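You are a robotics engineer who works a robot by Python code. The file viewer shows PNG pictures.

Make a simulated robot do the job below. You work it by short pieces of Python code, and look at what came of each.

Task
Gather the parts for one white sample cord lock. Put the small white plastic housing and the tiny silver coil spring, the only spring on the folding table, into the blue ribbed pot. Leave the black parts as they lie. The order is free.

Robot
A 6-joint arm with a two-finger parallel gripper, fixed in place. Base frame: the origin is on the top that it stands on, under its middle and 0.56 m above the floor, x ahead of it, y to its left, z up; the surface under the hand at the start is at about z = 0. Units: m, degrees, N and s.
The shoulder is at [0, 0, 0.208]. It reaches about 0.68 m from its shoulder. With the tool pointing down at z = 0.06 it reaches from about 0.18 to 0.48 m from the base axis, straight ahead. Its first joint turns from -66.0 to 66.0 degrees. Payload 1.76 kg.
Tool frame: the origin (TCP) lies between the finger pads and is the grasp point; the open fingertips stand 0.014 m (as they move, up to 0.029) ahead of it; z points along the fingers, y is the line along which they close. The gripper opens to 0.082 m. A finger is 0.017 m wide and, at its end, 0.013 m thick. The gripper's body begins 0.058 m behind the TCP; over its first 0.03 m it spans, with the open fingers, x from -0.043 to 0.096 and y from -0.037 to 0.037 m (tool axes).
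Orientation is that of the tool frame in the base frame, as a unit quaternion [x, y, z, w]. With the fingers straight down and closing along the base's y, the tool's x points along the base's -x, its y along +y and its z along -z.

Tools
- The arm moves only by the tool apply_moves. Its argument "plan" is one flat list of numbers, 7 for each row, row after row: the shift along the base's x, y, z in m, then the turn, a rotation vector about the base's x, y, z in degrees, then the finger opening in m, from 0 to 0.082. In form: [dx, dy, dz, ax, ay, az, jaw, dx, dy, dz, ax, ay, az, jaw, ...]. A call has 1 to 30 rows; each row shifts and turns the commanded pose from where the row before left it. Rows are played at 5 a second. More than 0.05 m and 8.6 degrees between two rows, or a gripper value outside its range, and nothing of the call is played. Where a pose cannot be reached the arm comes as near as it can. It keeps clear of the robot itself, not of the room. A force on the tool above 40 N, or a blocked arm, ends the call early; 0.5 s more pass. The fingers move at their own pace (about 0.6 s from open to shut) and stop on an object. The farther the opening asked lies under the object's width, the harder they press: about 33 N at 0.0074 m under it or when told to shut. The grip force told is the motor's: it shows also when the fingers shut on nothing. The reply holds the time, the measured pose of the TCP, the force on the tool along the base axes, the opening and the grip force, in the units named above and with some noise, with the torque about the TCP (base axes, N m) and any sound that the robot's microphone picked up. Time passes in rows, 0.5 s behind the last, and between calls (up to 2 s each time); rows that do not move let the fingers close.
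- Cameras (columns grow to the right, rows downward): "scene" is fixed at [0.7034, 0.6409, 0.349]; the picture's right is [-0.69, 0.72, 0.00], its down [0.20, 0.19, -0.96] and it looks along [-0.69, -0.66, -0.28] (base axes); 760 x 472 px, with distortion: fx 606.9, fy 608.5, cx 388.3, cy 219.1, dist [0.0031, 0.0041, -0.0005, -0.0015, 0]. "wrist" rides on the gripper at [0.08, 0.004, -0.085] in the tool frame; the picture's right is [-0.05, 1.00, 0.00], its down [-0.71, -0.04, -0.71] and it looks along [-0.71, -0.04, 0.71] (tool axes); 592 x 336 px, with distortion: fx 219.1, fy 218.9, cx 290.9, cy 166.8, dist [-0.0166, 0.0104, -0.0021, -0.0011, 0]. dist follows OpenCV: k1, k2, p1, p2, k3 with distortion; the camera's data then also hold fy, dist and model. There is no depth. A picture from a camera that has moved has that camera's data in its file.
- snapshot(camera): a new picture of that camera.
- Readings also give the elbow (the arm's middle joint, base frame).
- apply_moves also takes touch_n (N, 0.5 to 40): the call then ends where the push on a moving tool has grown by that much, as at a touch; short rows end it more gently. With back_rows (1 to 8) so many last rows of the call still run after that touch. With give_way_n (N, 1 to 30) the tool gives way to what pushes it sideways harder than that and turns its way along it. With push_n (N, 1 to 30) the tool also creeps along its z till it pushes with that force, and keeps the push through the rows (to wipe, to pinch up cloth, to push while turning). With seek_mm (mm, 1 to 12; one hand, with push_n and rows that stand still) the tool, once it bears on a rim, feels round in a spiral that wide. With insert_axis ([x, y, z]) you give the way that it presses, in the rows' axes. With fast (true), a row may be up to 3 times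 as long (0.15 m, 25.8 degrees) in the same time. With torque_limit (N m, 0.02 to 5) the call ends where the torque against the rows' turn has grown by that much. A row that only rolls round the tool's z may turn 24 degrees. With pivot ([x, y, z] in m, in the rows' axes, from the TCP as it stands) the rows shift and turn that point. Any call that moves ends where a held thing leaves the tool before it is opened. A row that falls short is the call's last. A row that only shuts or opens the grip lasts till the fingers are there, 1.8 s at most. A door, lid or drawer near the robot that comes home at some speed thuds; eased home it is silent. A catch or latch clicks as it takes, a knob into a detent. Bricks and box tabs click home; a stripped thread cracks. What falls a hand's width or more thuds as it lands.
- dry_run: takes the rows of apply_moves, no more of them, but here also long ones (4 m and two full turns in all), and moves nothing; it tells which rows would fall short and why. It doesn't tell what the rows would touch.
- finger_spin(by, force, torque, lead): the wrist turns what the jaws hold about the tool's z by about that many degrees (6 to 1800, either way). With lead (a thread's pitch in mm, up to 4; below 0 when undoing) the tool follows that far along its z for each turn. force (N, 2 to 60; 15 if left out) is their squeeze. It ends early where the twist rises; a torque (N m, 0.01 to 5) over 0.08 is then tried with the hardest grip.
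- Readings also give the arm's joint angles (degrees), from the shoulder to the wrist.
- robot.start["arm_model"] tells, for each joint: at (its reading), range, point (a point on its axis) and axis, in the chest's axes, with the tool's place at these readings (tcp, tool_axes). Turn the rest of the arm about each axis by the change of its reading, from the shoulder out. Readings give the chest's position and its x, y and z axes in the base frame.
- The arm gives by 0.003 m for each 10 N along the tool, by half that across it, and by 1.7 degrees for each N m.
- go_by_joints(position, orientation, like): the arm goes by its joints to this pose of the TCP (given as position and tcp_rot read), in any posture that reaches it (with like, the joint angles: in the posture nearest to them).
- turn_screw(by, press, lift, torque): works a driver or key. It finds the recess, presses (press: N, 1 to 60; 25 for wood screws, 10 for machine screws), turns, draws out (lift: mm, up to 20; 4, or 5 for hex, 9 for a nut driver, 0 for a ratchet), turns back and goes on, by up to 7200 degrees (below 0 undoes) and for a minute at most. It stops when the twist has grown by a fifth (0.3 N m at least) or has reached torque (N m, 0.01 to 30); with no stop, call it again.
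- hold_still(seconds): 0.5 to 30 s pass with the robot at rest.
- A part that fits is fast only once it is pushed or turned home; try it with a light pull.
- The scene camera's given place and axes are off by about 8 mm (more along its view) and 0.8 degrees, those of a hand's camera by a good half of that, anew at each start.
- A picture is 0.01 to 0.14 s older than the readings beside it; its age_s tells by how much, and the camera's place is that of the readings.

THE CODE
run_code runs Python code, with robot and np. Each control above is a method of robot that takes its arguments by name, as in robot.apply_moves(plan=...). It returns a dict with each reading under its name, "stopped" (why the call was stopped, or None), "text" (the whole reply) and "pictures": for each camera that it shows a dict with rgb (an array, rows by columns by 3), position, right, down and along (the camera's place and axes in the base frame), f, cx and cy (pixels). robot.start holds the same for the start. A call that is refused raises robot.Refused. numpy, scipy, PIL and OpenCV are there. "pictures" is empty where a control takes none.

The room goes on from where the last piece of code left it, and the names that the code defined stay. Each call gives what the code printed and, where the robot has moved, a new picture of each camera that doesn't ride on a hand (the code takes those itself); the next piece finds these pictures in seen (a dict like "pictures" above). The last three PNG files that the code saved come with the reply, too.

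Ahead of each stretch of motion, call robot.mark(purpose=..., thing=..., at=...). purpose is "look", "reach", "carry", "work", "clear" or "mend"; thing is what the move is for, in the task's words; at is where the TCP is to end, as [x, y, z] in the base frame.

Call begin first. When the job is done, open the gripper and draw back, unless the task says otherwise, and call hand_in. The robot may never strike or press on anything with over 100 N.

Request:
begin()

```text
The code runs in /workdir/runs/start0.
time: 0.0
position: [0.2159, 0.2722, 0.2364]
tcp_rot: [0.0, 1.0, 0.0, 0.0]
wrist_force: [0.3, 0.9, 0.5]
torque: [0.01, -0.01, 0.03]
grip_width: 0.0816
grip_force: 0.0
joint angles: [-51.4, 18.8, 0.0, 73.9, -0.8, 87.4, 52.2]
elbow: [0.0596, 0.0761, 0.4189]
chest position: [-0.0013, 0.0001, 0.2078]
chest axes: [[1.0, 0.0002, 0.0], [-0.0002, 1.0, 0.0], [0.0, 0.0, 1.0]]
at 0 s; pictures: scene
```

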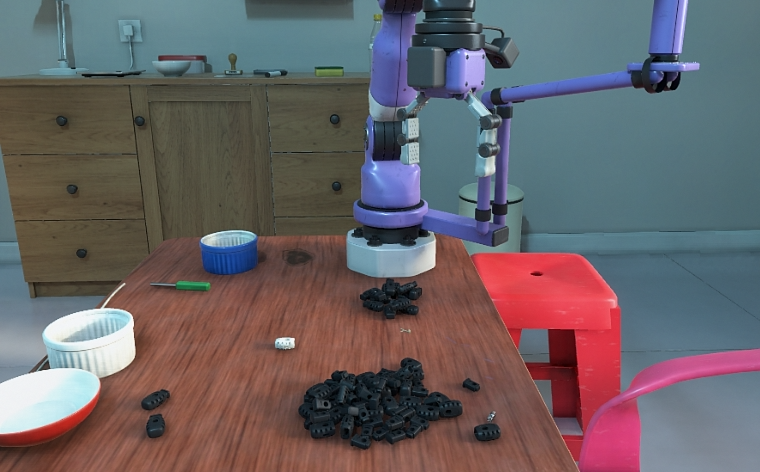

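```python
from PIL import Image
import cv2
print(robot.start.keys())
print(robot.start['arm_model'])
print(robot.start['text'])
s=robot.snapshot(camera='scene'); w=robot.snapshot(camera='wrist')
S=s['pictures']['scene']; W=w['pictures']['wrist']
for P in (S,W): print({k:v for k,v in P.items() if k!='rgb'})
def save(P,name,box=None,k=2):
    im=Image.fromarray(P['rgb'] if isinstance(P,dict) else P)
    if box: im=im.crop(box)
    im.resize((int(im.width*k),int(im.height*k)),Image.BICUBIC).save(name)
save(S,'s.png',k=2); save(W,'w.png',k=2.5); save(S,'s2.png',(250,260,530,460),5)
```

```text
dict_keys(['stopped', 'text', 'time', 'position', 'tcp_rot', 'wrist_force', 'torque', 'grip_width', 'grip_force', 'joint angles', 'elbow', 'chest position', 'chest axes', 'pictures', 'arm_model'])
{'at': [-51.44, 18.76, 0.0, 73.87, -0.8, 87.38, 52.23], 'range': [[-64.0, 64.0], [-84.0, 118.0], [0.0, 0.0], [2.0, 147.0], [-84.0, 84.0], [-115.0, 115.0], [-172.0, 172.0]], 'point': [[0.0, 0.0, -0.108], [0.0, 0.0, 0.0], [0.0139, 0.0174, 0.0655], [0.0608, 0.0763, 0.2102], [0.1848, 0.2318, 0.2259], [0.2164, 0.2726, 0.2235], [0.2163, 0.2726, 0.1625]], 'axis': [[0.0, 0.0, -1.0], [-0.7819, 0.6234, 0.0], [0.0, 0.0, 0.0], [-0.7819, 0.6234, 0.0], [-0.0286, -0.0359, -0.9989], [-0.7906, 0.6124, 0.0006], [-0.0007, 0.0002, -1.0]], 'slides': [False, False, False, False, False, False, False], 'tcp': [0.2163, 0.2726, 0.0291], 'tool_axes': [[-1.0, -0.0002, 0.0007], [-0.0002, 1.0, 0.0002], [-0.0007, 0.0002, -1.0]]}
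time: 0.0
position: [0.2159, 0.2722, 0.2364]
tcp_rot: [0.0, 1.0, 0.0, 0.0]
wrist_force: [0.3, 0.9, 0.5]
torque: [0.01, -0.01, 0.03]
grip_width: 0.0816
grip_force: 0.0
joint angles: [-51.4, 18.8, 0.0, 73.9, -0.8, 87.4, 52.2]
elbow: [0.0596, 0.0761, 0.4189]
chest position: [-0.0013, 0.0001, 0.2078]
chest axes: [[1.0, 0.0002, 0.0], [-0.0002, 1.0, 0.0], [0.0, 0.0, 1.0]]
{'position': array([0.7034, 0.6409, 0.349 ]), 'right': array([-0.6921,  0.7218,  0.    ]), 'down': array([ 0.2028,  0.1944, -0.9597]), 'along': array([-0.6928, -0.6642, -0.2809]), 'f': 606.9, 'cx': 388.3, 'cy': 219.1, 'fy': 608.5, 'dist': array([ 0.0031,  0.0041, -0.0005, -0.0015,  0.    ]), 'model': 'radial', 'age_s': 0.019}
{'position': array([0.1374, 0.2781, 0.322 ]), 'right': array([ 5.300e-02,  9.986e-01, -8.000e-04]), 'down': array([ 0.7065, -0.0369,  0.7067]), 'along': array([ 0.7056, -0.038 , -0.7075]), 'f': 219.1, 'cx': 290.9, 'cy': 166.8, 'fy': 218.9, 'dist': array([-0.0166,  0.0104, -0.0021, -0.0011,  0.    ]), 'model': 'radial', 'age_s': 0.019}
at 0 s; pictures: s.png, w.png, s2.png
```

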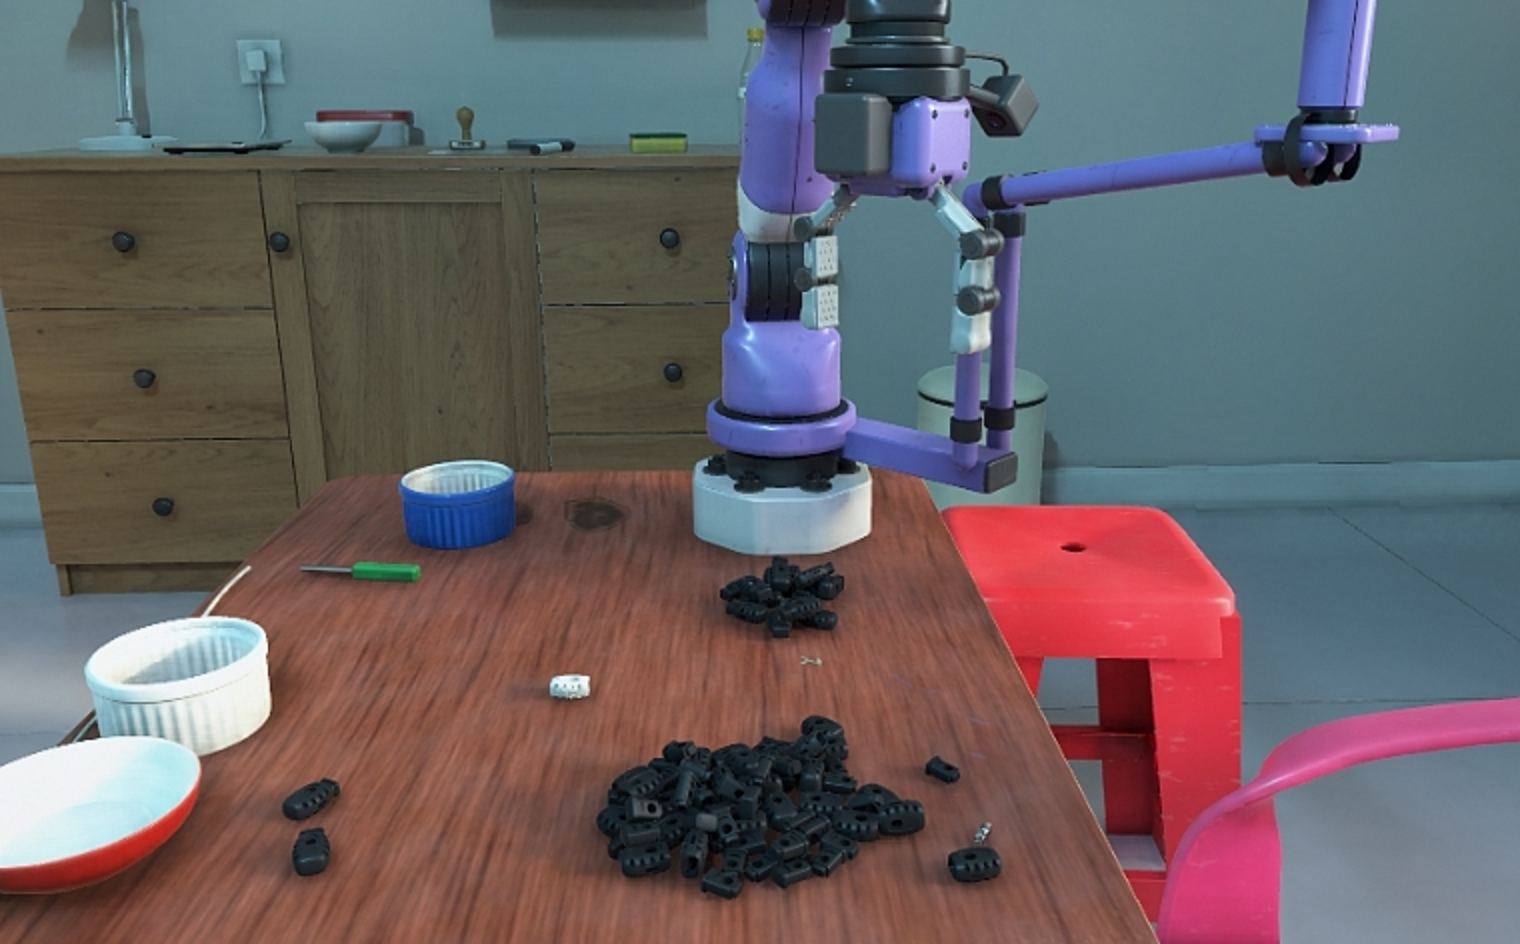

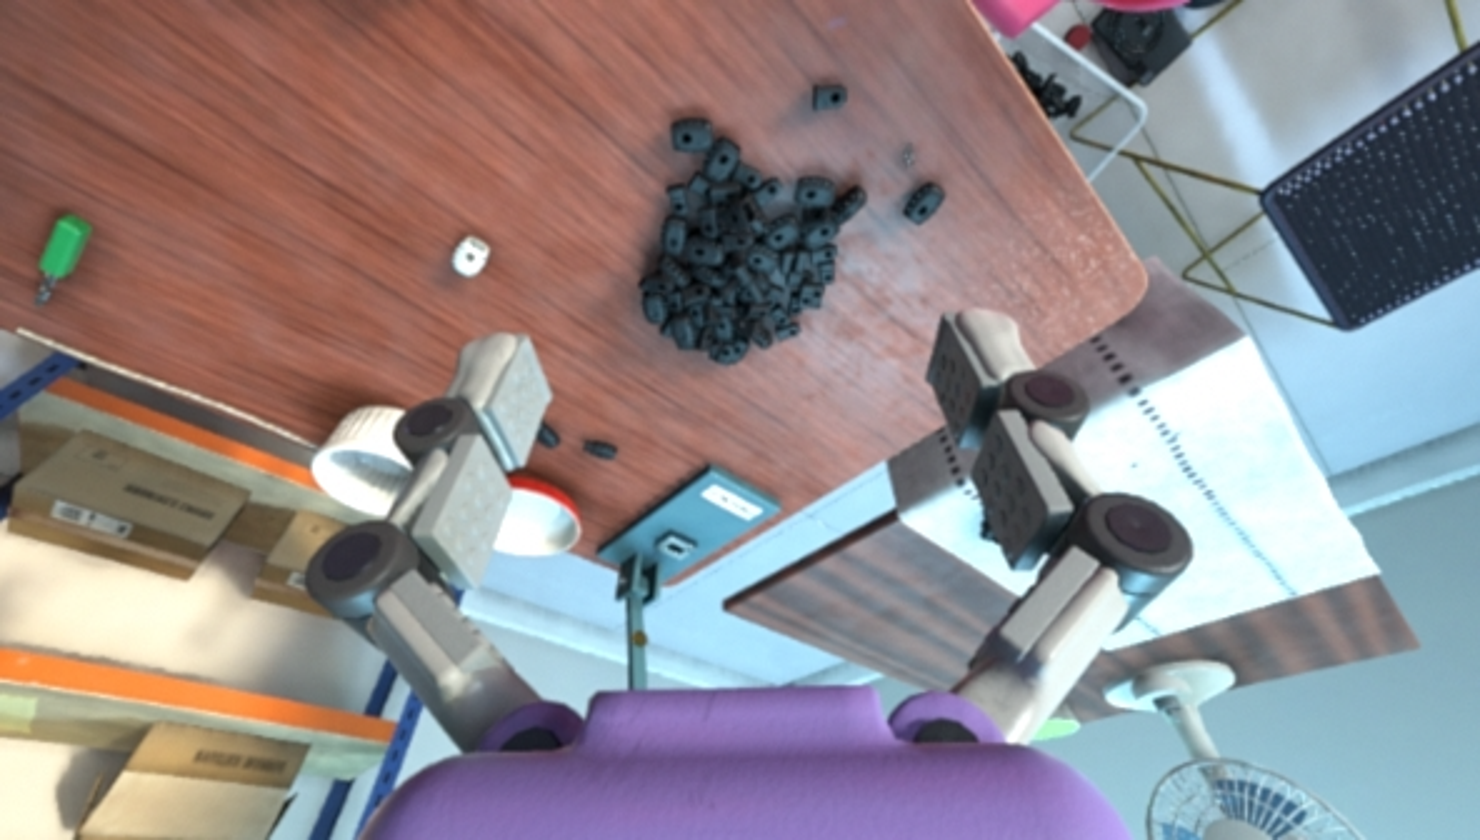

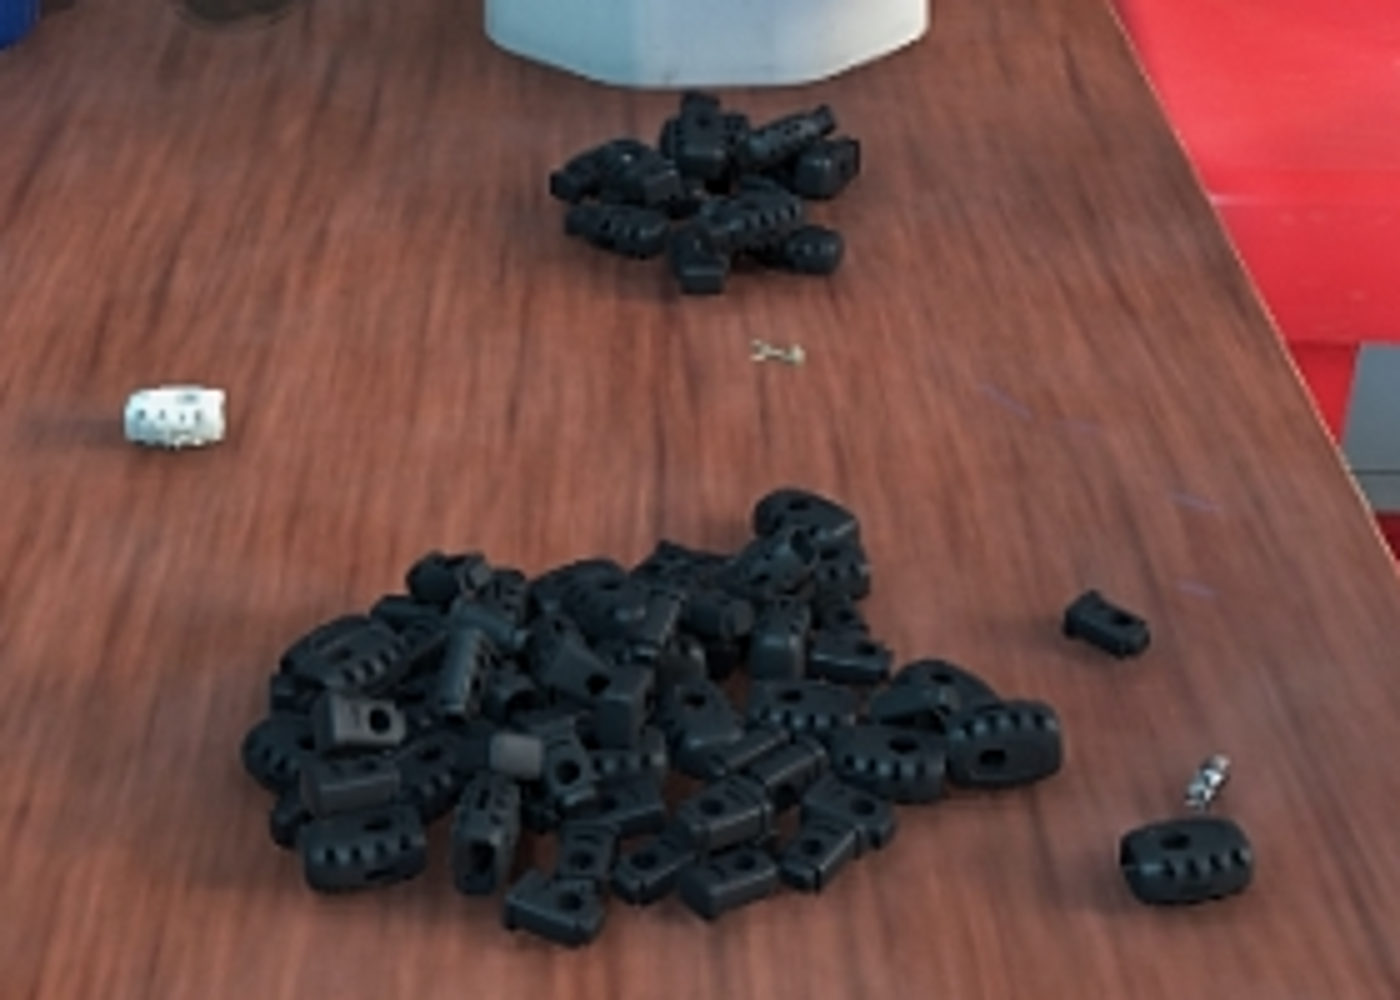

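```python
def ray(P,u,v):
    K=np.array([[P['f'],0,P['cx']],[0,P['fy'],P['cy']],[0,0,1]])
    x,y=cv2.undistortPoints(np.array([[[u,v]]],float),K,np.array(P['dist']))[0,0]
    d=x*P['right']+y*P['down']+P['along']
    return np.array(P['position']),d/np.linalg.norm(d)
def onz(P,u,v,z=0):
    o,d=ray(P,u,v); return o+d*(z-o[2])/d[2]
def proj(P,X):
    X=np.atleast_2d(X)-P['position']
    c=np.stack([X@P['right'],X@P['down'],X@P['along']],1)
    K=np.array([[P['f'],0,P['cx']],[0,P['fy'],P['cy']],[0,0,1]])
    return cv2.projectPoints(c,np.zeros(3),np.zeros(3),K,np.array(P['dist']))[0][:,0]
def tri(*obs):
    A=np.zeros((3,3));b=np.zeros(3);rs=[]
    for P,u,v in obs:
        o,d=ray(P,u,v);M=np.eye(3)-np.outer(d,d);A+=M;b+=M@o;rs.append((o,M))
    X=np.linalg.solve(A,b)
    return X,[np.linalg.norm(M@(X-o)) for o,M in rs]
def avg(cam,n=8):
    Ps=[robot.snapshot(camera=cam)['pictures'][cam] for i in range(n)]
    P=dict(Ps[-1]); P['rgb']=np.mean([p['rgb'].astype(float) for p in Ps],0).round().astype(np.uint8)
    for k in ('position','right','down','along'): P[k]=np.mean([p[k] for p in Ps],0)
    return P
np.set_printoptions(precision=4,suppress=True)
S0=avg('scene');W0=avg('wrist')
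print('spring',onz(S0,491.3,416,.002),onz(W0,363,62,.002),tri((S0,491.3,416),(W0,363,62)))
print('housing',onz(S0,284.7,343,.005),onz(W0,188,102.3,.005),tri((S0,284.7,343),(W0,188,102.3)))
print('blk',tri((S0,487,431.5),(W0,369.3,80.7)),tri((S0,471,384.5),(W0,331,38.5)))
print('mark',onz(S0,405,330))
print('pot',onz(S0,230,264,0),onz(S0,228.5,238.5,.045))
a=Image.fromarray(S0['rgb']).crop((465,395,515,445)).resize((700,700),Image.BICUBIC)
b=Image.fromarray(S0['rgb']).crop((380,305,430,355)).resize((700,700),Image.BICUBIC)
im=Image.new('RGB',(1400,700));im.paste(a,(0,0));im.paste(b,(700,0));im.save('a.png')
save(S0,'b.png',(180,215,320,365),7)
save(W0,'c.png',(160,10,400,130),6)
```

```text
spring [0.2666 0.3602 0.002 ] [0.2549 0.3728 0.002 ] (array([0.26  , 0.366 , 0.0009]), [np.float64(0.008478750510778755), np.float64(0.008478750510778725)])
housing [0.318  0.1008 0.005 ] [0.3011 0.1061 0.005 ] (array([ 0.3096,  0.0959, -0.0037]), [np.float64(0.005434197512147699), np.float64(0.005434197512147711)])
blk (array([0.2862, 0.3793, 0.0035]), [np.float64(0.008523964276371943), np.float64(0.00852396427637193)]) (array([0.2284, 0.3188, 0.0008]), [np.float64(0.008723747097307485), np.float64(0.008723747097307435)])
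mark [0.1867 0.1748 0.    ]
pot [ 0.2096 -0.1906  0.    ] [ 0.2112 -0.1865  0.045 ]
at 0 s; pictures: a.png, b.png, c.png
```

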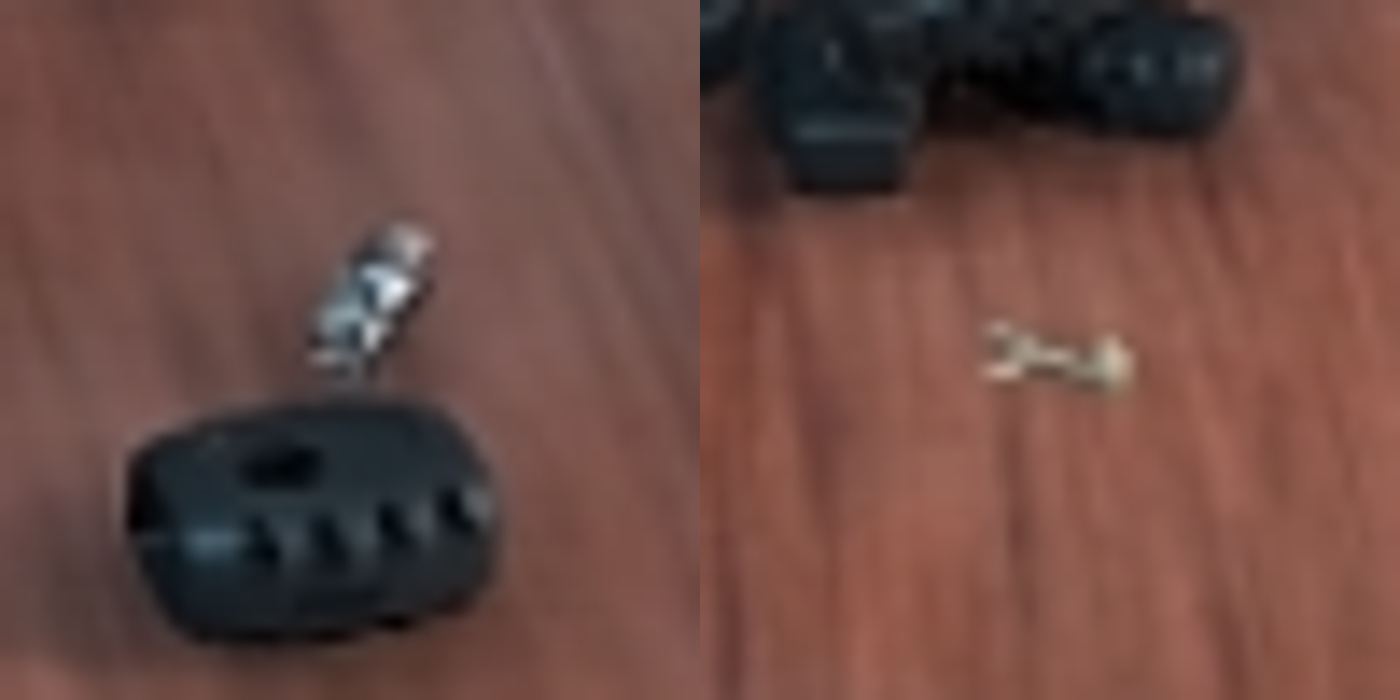

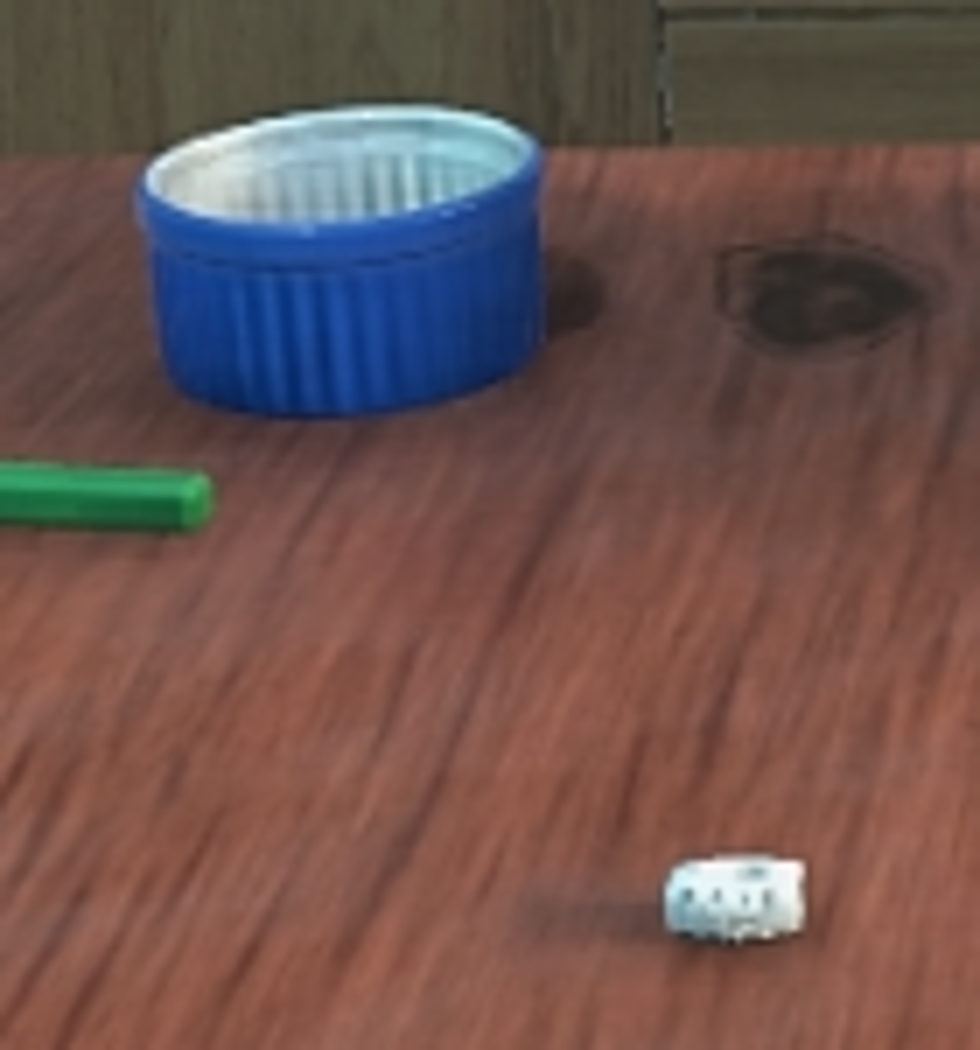

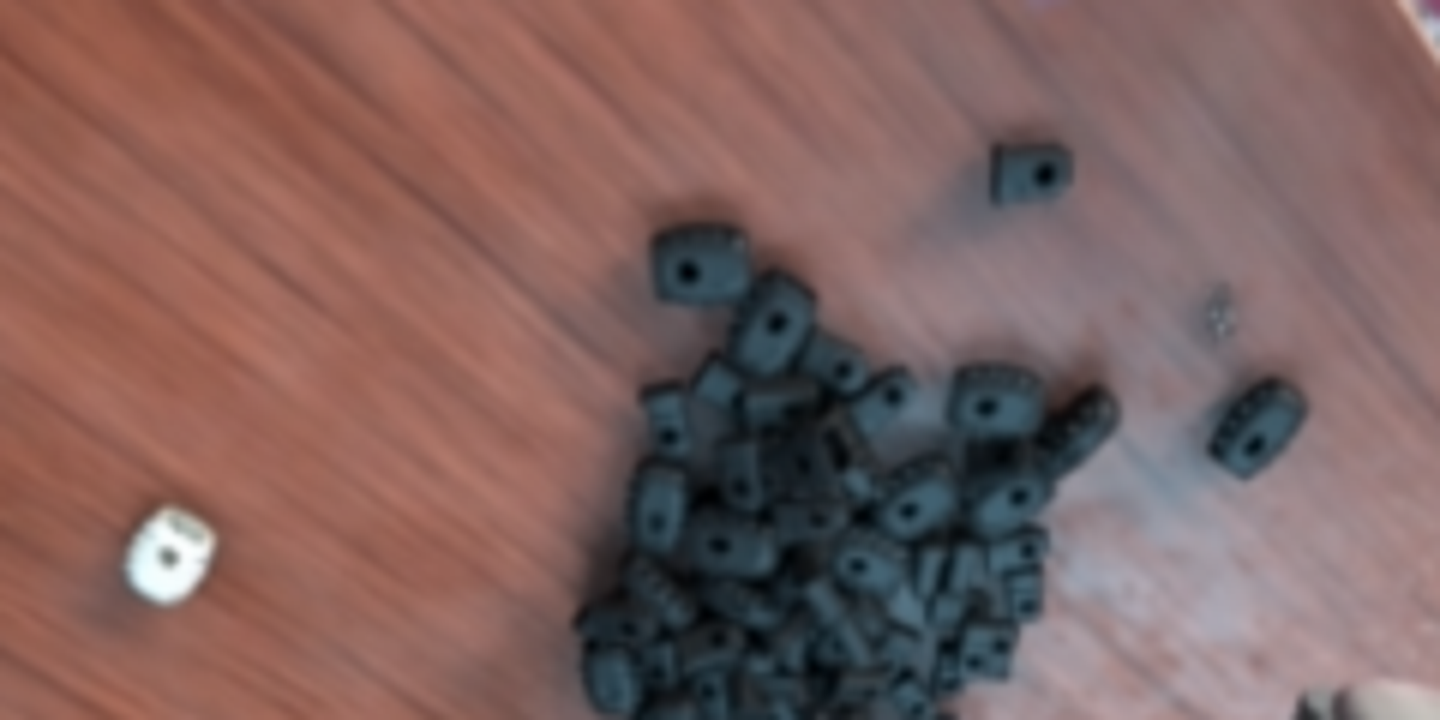

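```python
from scipy.spatial.transform import Rotation as R
a=onz(S0,465+335/14-.5,395+355/14-.5,.002); b=onz(S0,465+408/14-.5,395+245/14-.5,.002)
print(a,b,np.linalg.norm(a-b),np.degrees(np.arctan2(*(a-b)[[1,0]])))
a=onz(W0,160+1218/6-.5,10+340/6-.5,.002); b=onz(W0,160+1222/6-.5,10+287/6-.5,.002)
print(a,b,np.linalg.norm(a-b),np.degrees(np.arctan2(*(a-b)[[1,0]])))
save(S0,'a.png',(380,20,530,200),6)
save(W0,'b.png',(110,110,490,320),4)
save(W0,'c.png',(340,40,390,100),16)
print(robot.dry_run(plan=[0.042,0.097,-0.11,0,0,12,0.025, 0,0,-0.098,0,0,0,0.025])['text'])
print(proj(W0,[[.2159,.2722-.0408,.2364-.014],[.2159,.2722+.0408,.2364-.014],[.2159,.2722,.2364]]))
print(proj(S0,[[.2159,.2722-.0408,.2364-.014],[.2159,.2722+.0408,.2364-.014],[.2159,.2722,.2364],[0,0,0],[0,0,.1]]))
```

```text
[0.2737 0.3618 0.002 ] [0.2595 0.3581 0.002 ] 0.014652457715474122 14.699158812691447
[0.2606 0.3731 0.002 ] [0.2487 0.3719 0.002 ] 0.01195047003616833 5.548663271488915
every row is in reach
[[218.1441 144.1141]
 [359.5176 138.2991]
 [287.7631 157.724 ]]
[[427.6198 165.3746]
 [491.6488 176.7823]
 [458.6835 157.2111]
 [402.8332 259.8361]
 [403.2532 201.5963]]
at 0 s; pictures: scene, a.png, b.png, c.png
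```

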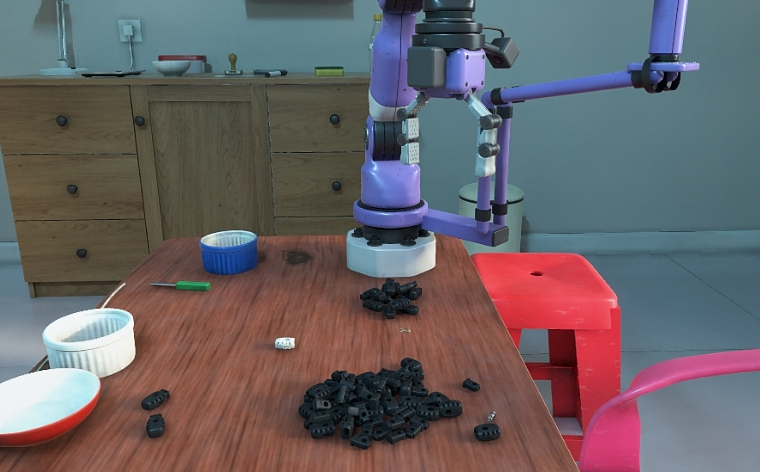

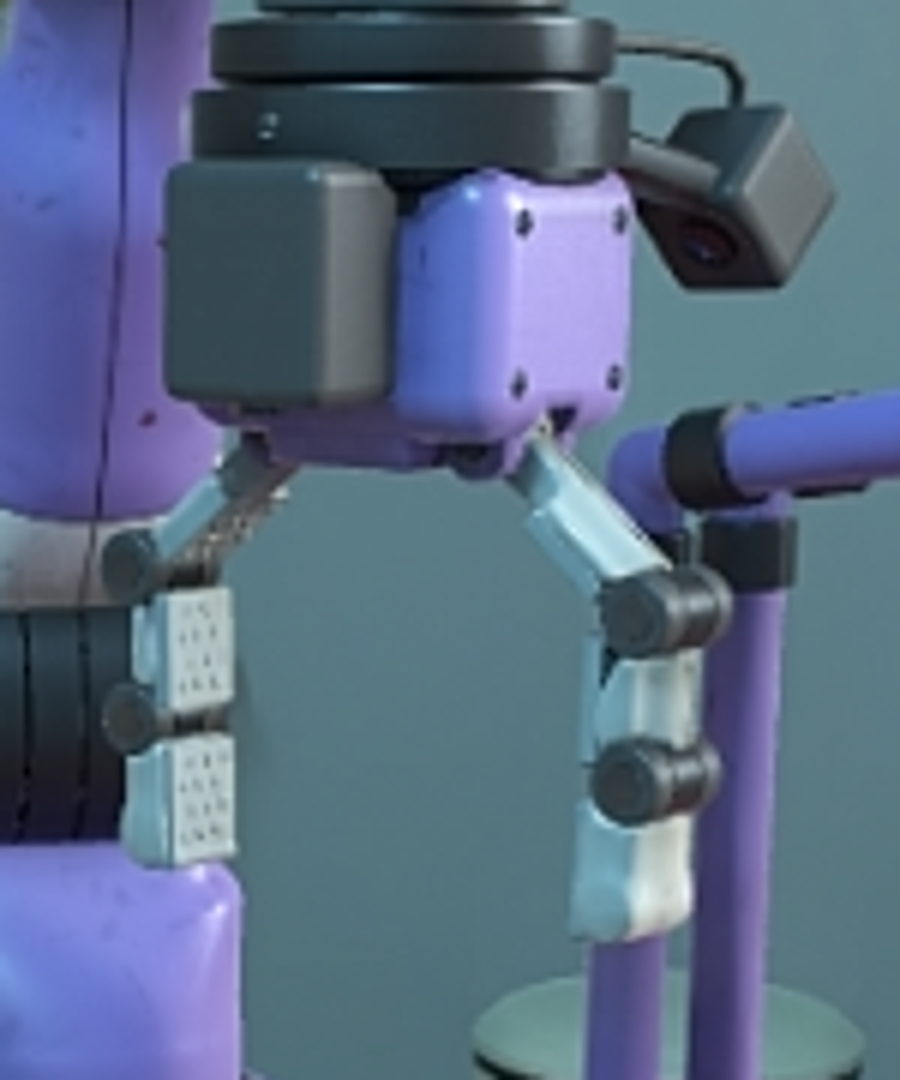

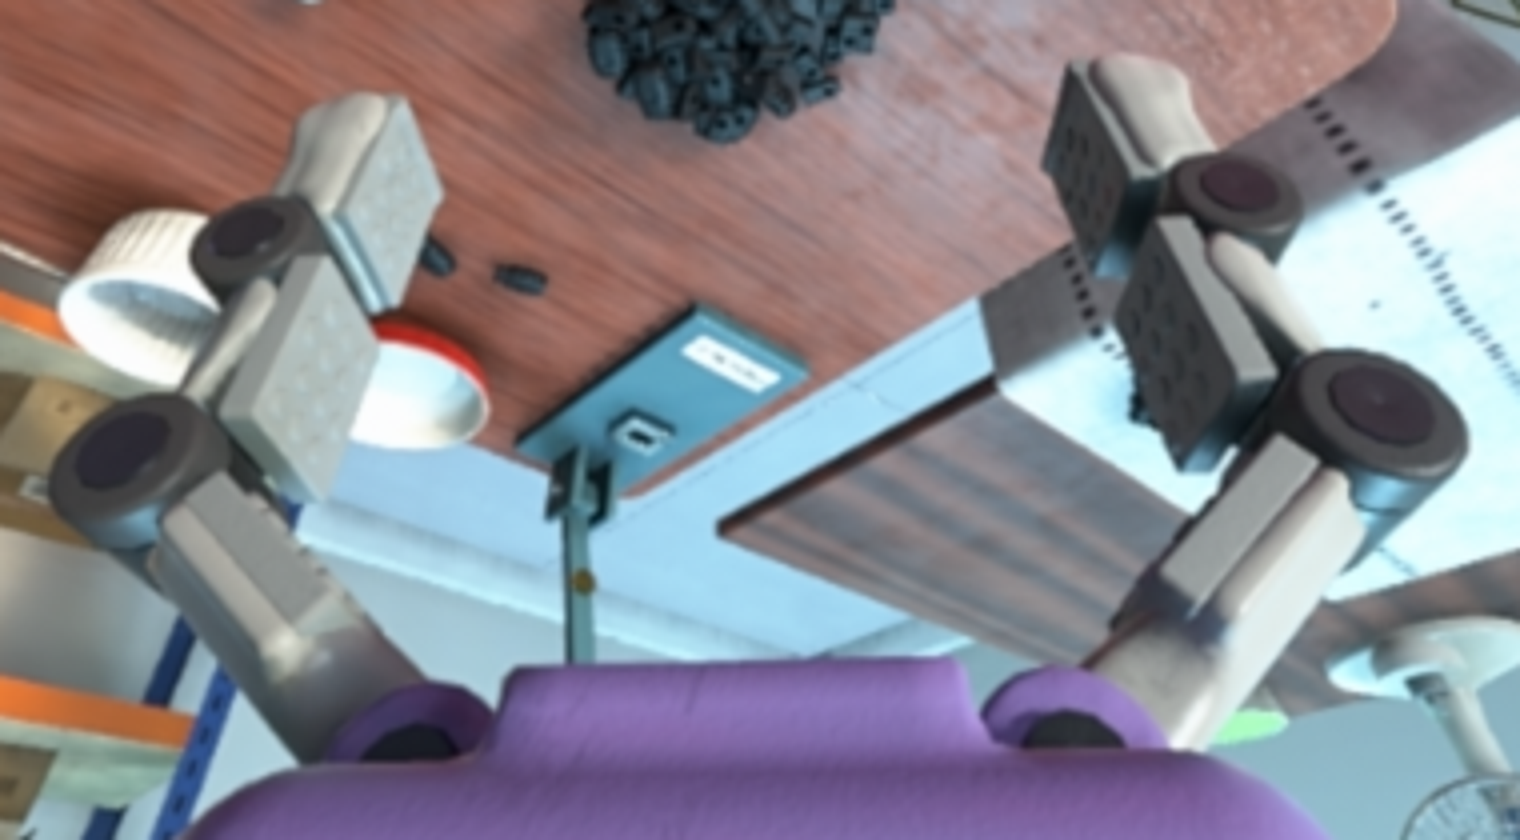

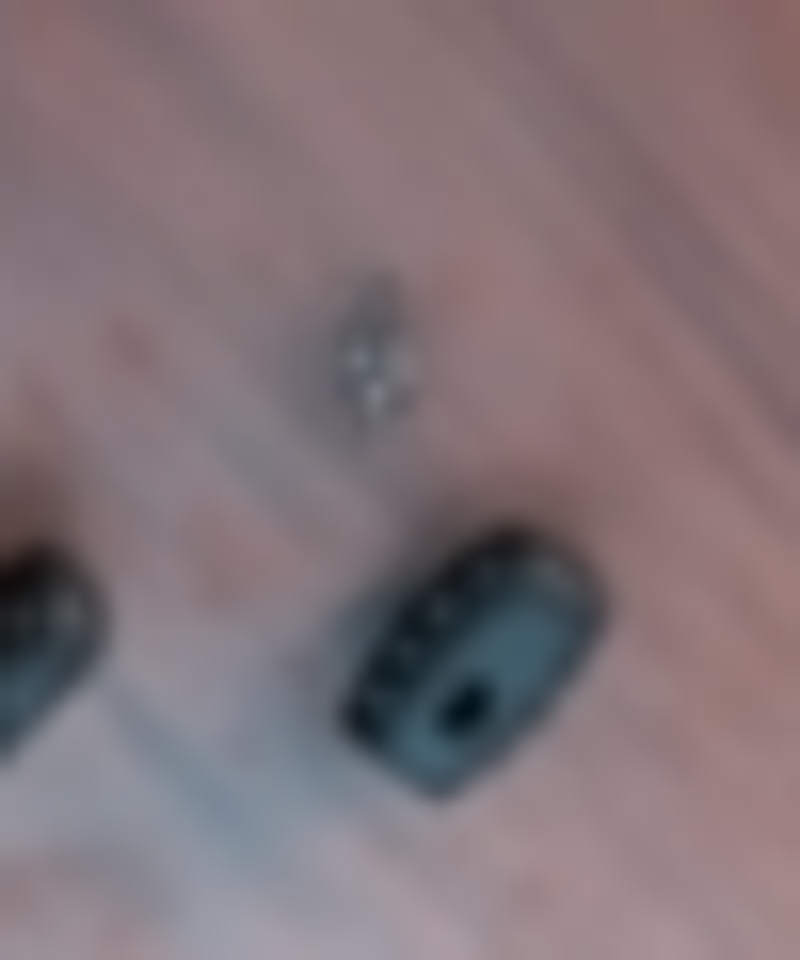

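```python
cmd={'p':np.array([0.2159,0.2722,0.2364]),'yaw':0.,'jaw':0.082}
def rows_to(p,yaw=None,jaw=None,step=0.03,n=None,ease=True):
    p=np.array(p,float); yaw=cmd['yaw'] if yaw is None else yaw; jaw=cmd['jaw'] if jaw is None else jaw
    d=p-cmd['p']; dy=yaw-cmd['yaw']
    if n is None: n=max(1,int(np.ceil(max(np.linalg.norm(d)/step,abs(dy)/5.4))))
    t=np.linspace(0,1,n+1); s=(3*t**2-2*t**3) if ease else t
    plan=[]
    for i in range(n):
        ds=s[i+1]-s[i]
        plan+=[*(d*ds),0,0,dy*ds,jaw]
    cmd.update(p=p,yaw=yaw,jaw=jaw)
    return [float(x) for x in plan]
def show(r): print({k:r[k] for k in ('stopped','time','position','tcp_rot','wrist_force','grip_width','grip_force')})
robot.mark(purpose='reach',thing='silver coil spring',at=[0.256,0.370,0.03])
r1=robot.apply_moves(plan=rows_to([0.255,0.369,0.10],12,0.022)); print(r1['text'])
W1=avg('wrist',5);S1=avg('scene',5)
save(W1,'a.png',k=2.5); save(S1,'b.png',(420,240,560,450),5)
```

```text
time: 1.7
position: [0.2573, 0.3682, 0.1005]
tcp_rot: [-0.104, 0.995, 0.0, 0.0]
wrist_force: [-1.3, -0.6, -0.5]
torque: [0.01, -0.01, 0.02]
grip_width: 0.0221
grip_force: 0.2
joint angles: [-55.1, 53.1, 0.0, 49.7, -0.1, 77.2, 43.3]
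elbow: [0.1167, 0.1643, 0.3283]
joints allow a turn about the tool's z of: [130.0, -210.0]
chest position: [-0.0013, 0.0001, 0.2078]
chest axes: [[1.0, 0.0, 0.0], [0.0, 1.0, 0.0], [0.0, 0.0, 1.0]]
at 2 s; pictures: scene, a.png, b.png
```

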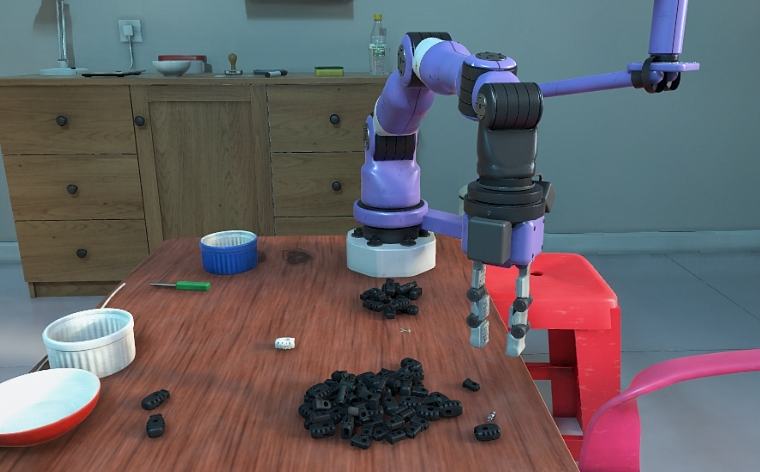

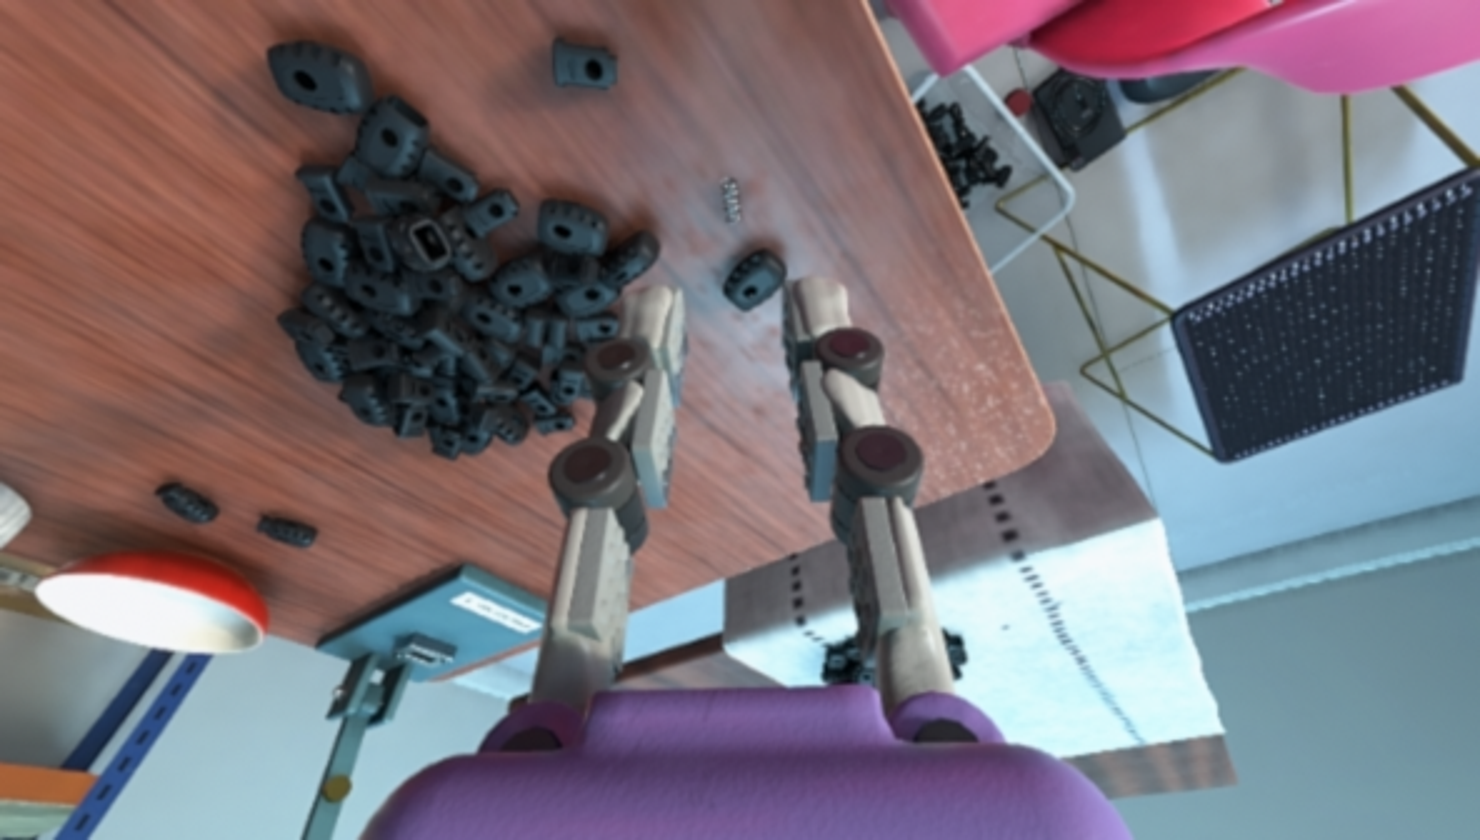

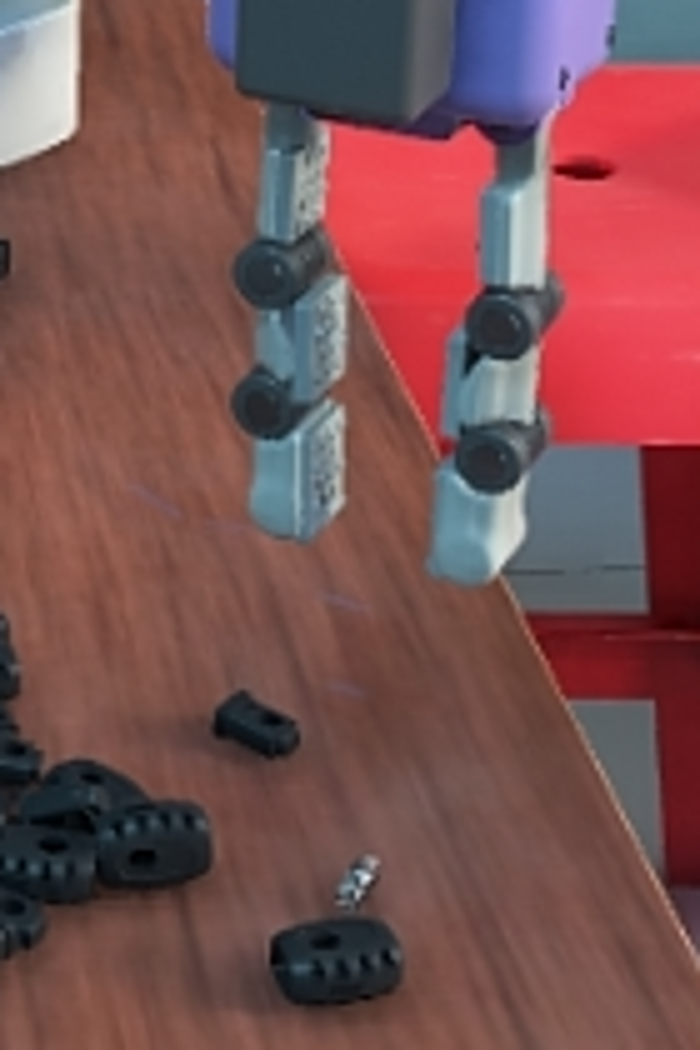

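```python
save(W1,'a.png',(200,0,360,160),8)
save(S1,'b.png',(440,305,540,445),9)
save(W1,'c.png',(40,0,280,230),5)
for i in range(3):
    q=robot.snapshot(camera='wrist'); print(q['text'], q['pictures']['wrist']['position'])
print(W1['position'],W1['right'],W1['along'])
```

```text
taken [0.1779 0.3543 0.1864]
taken [0.1779 0.3543 0.1864]
taken [0.1779 0.3543 0.1864]
[0.1779 0.3543 0.1864] [-0.1572  0.9875  0.0008] [ 0.6978  0.1116 -0.7076]
at 2 s; pictures: a.png, b.png, c.png
```

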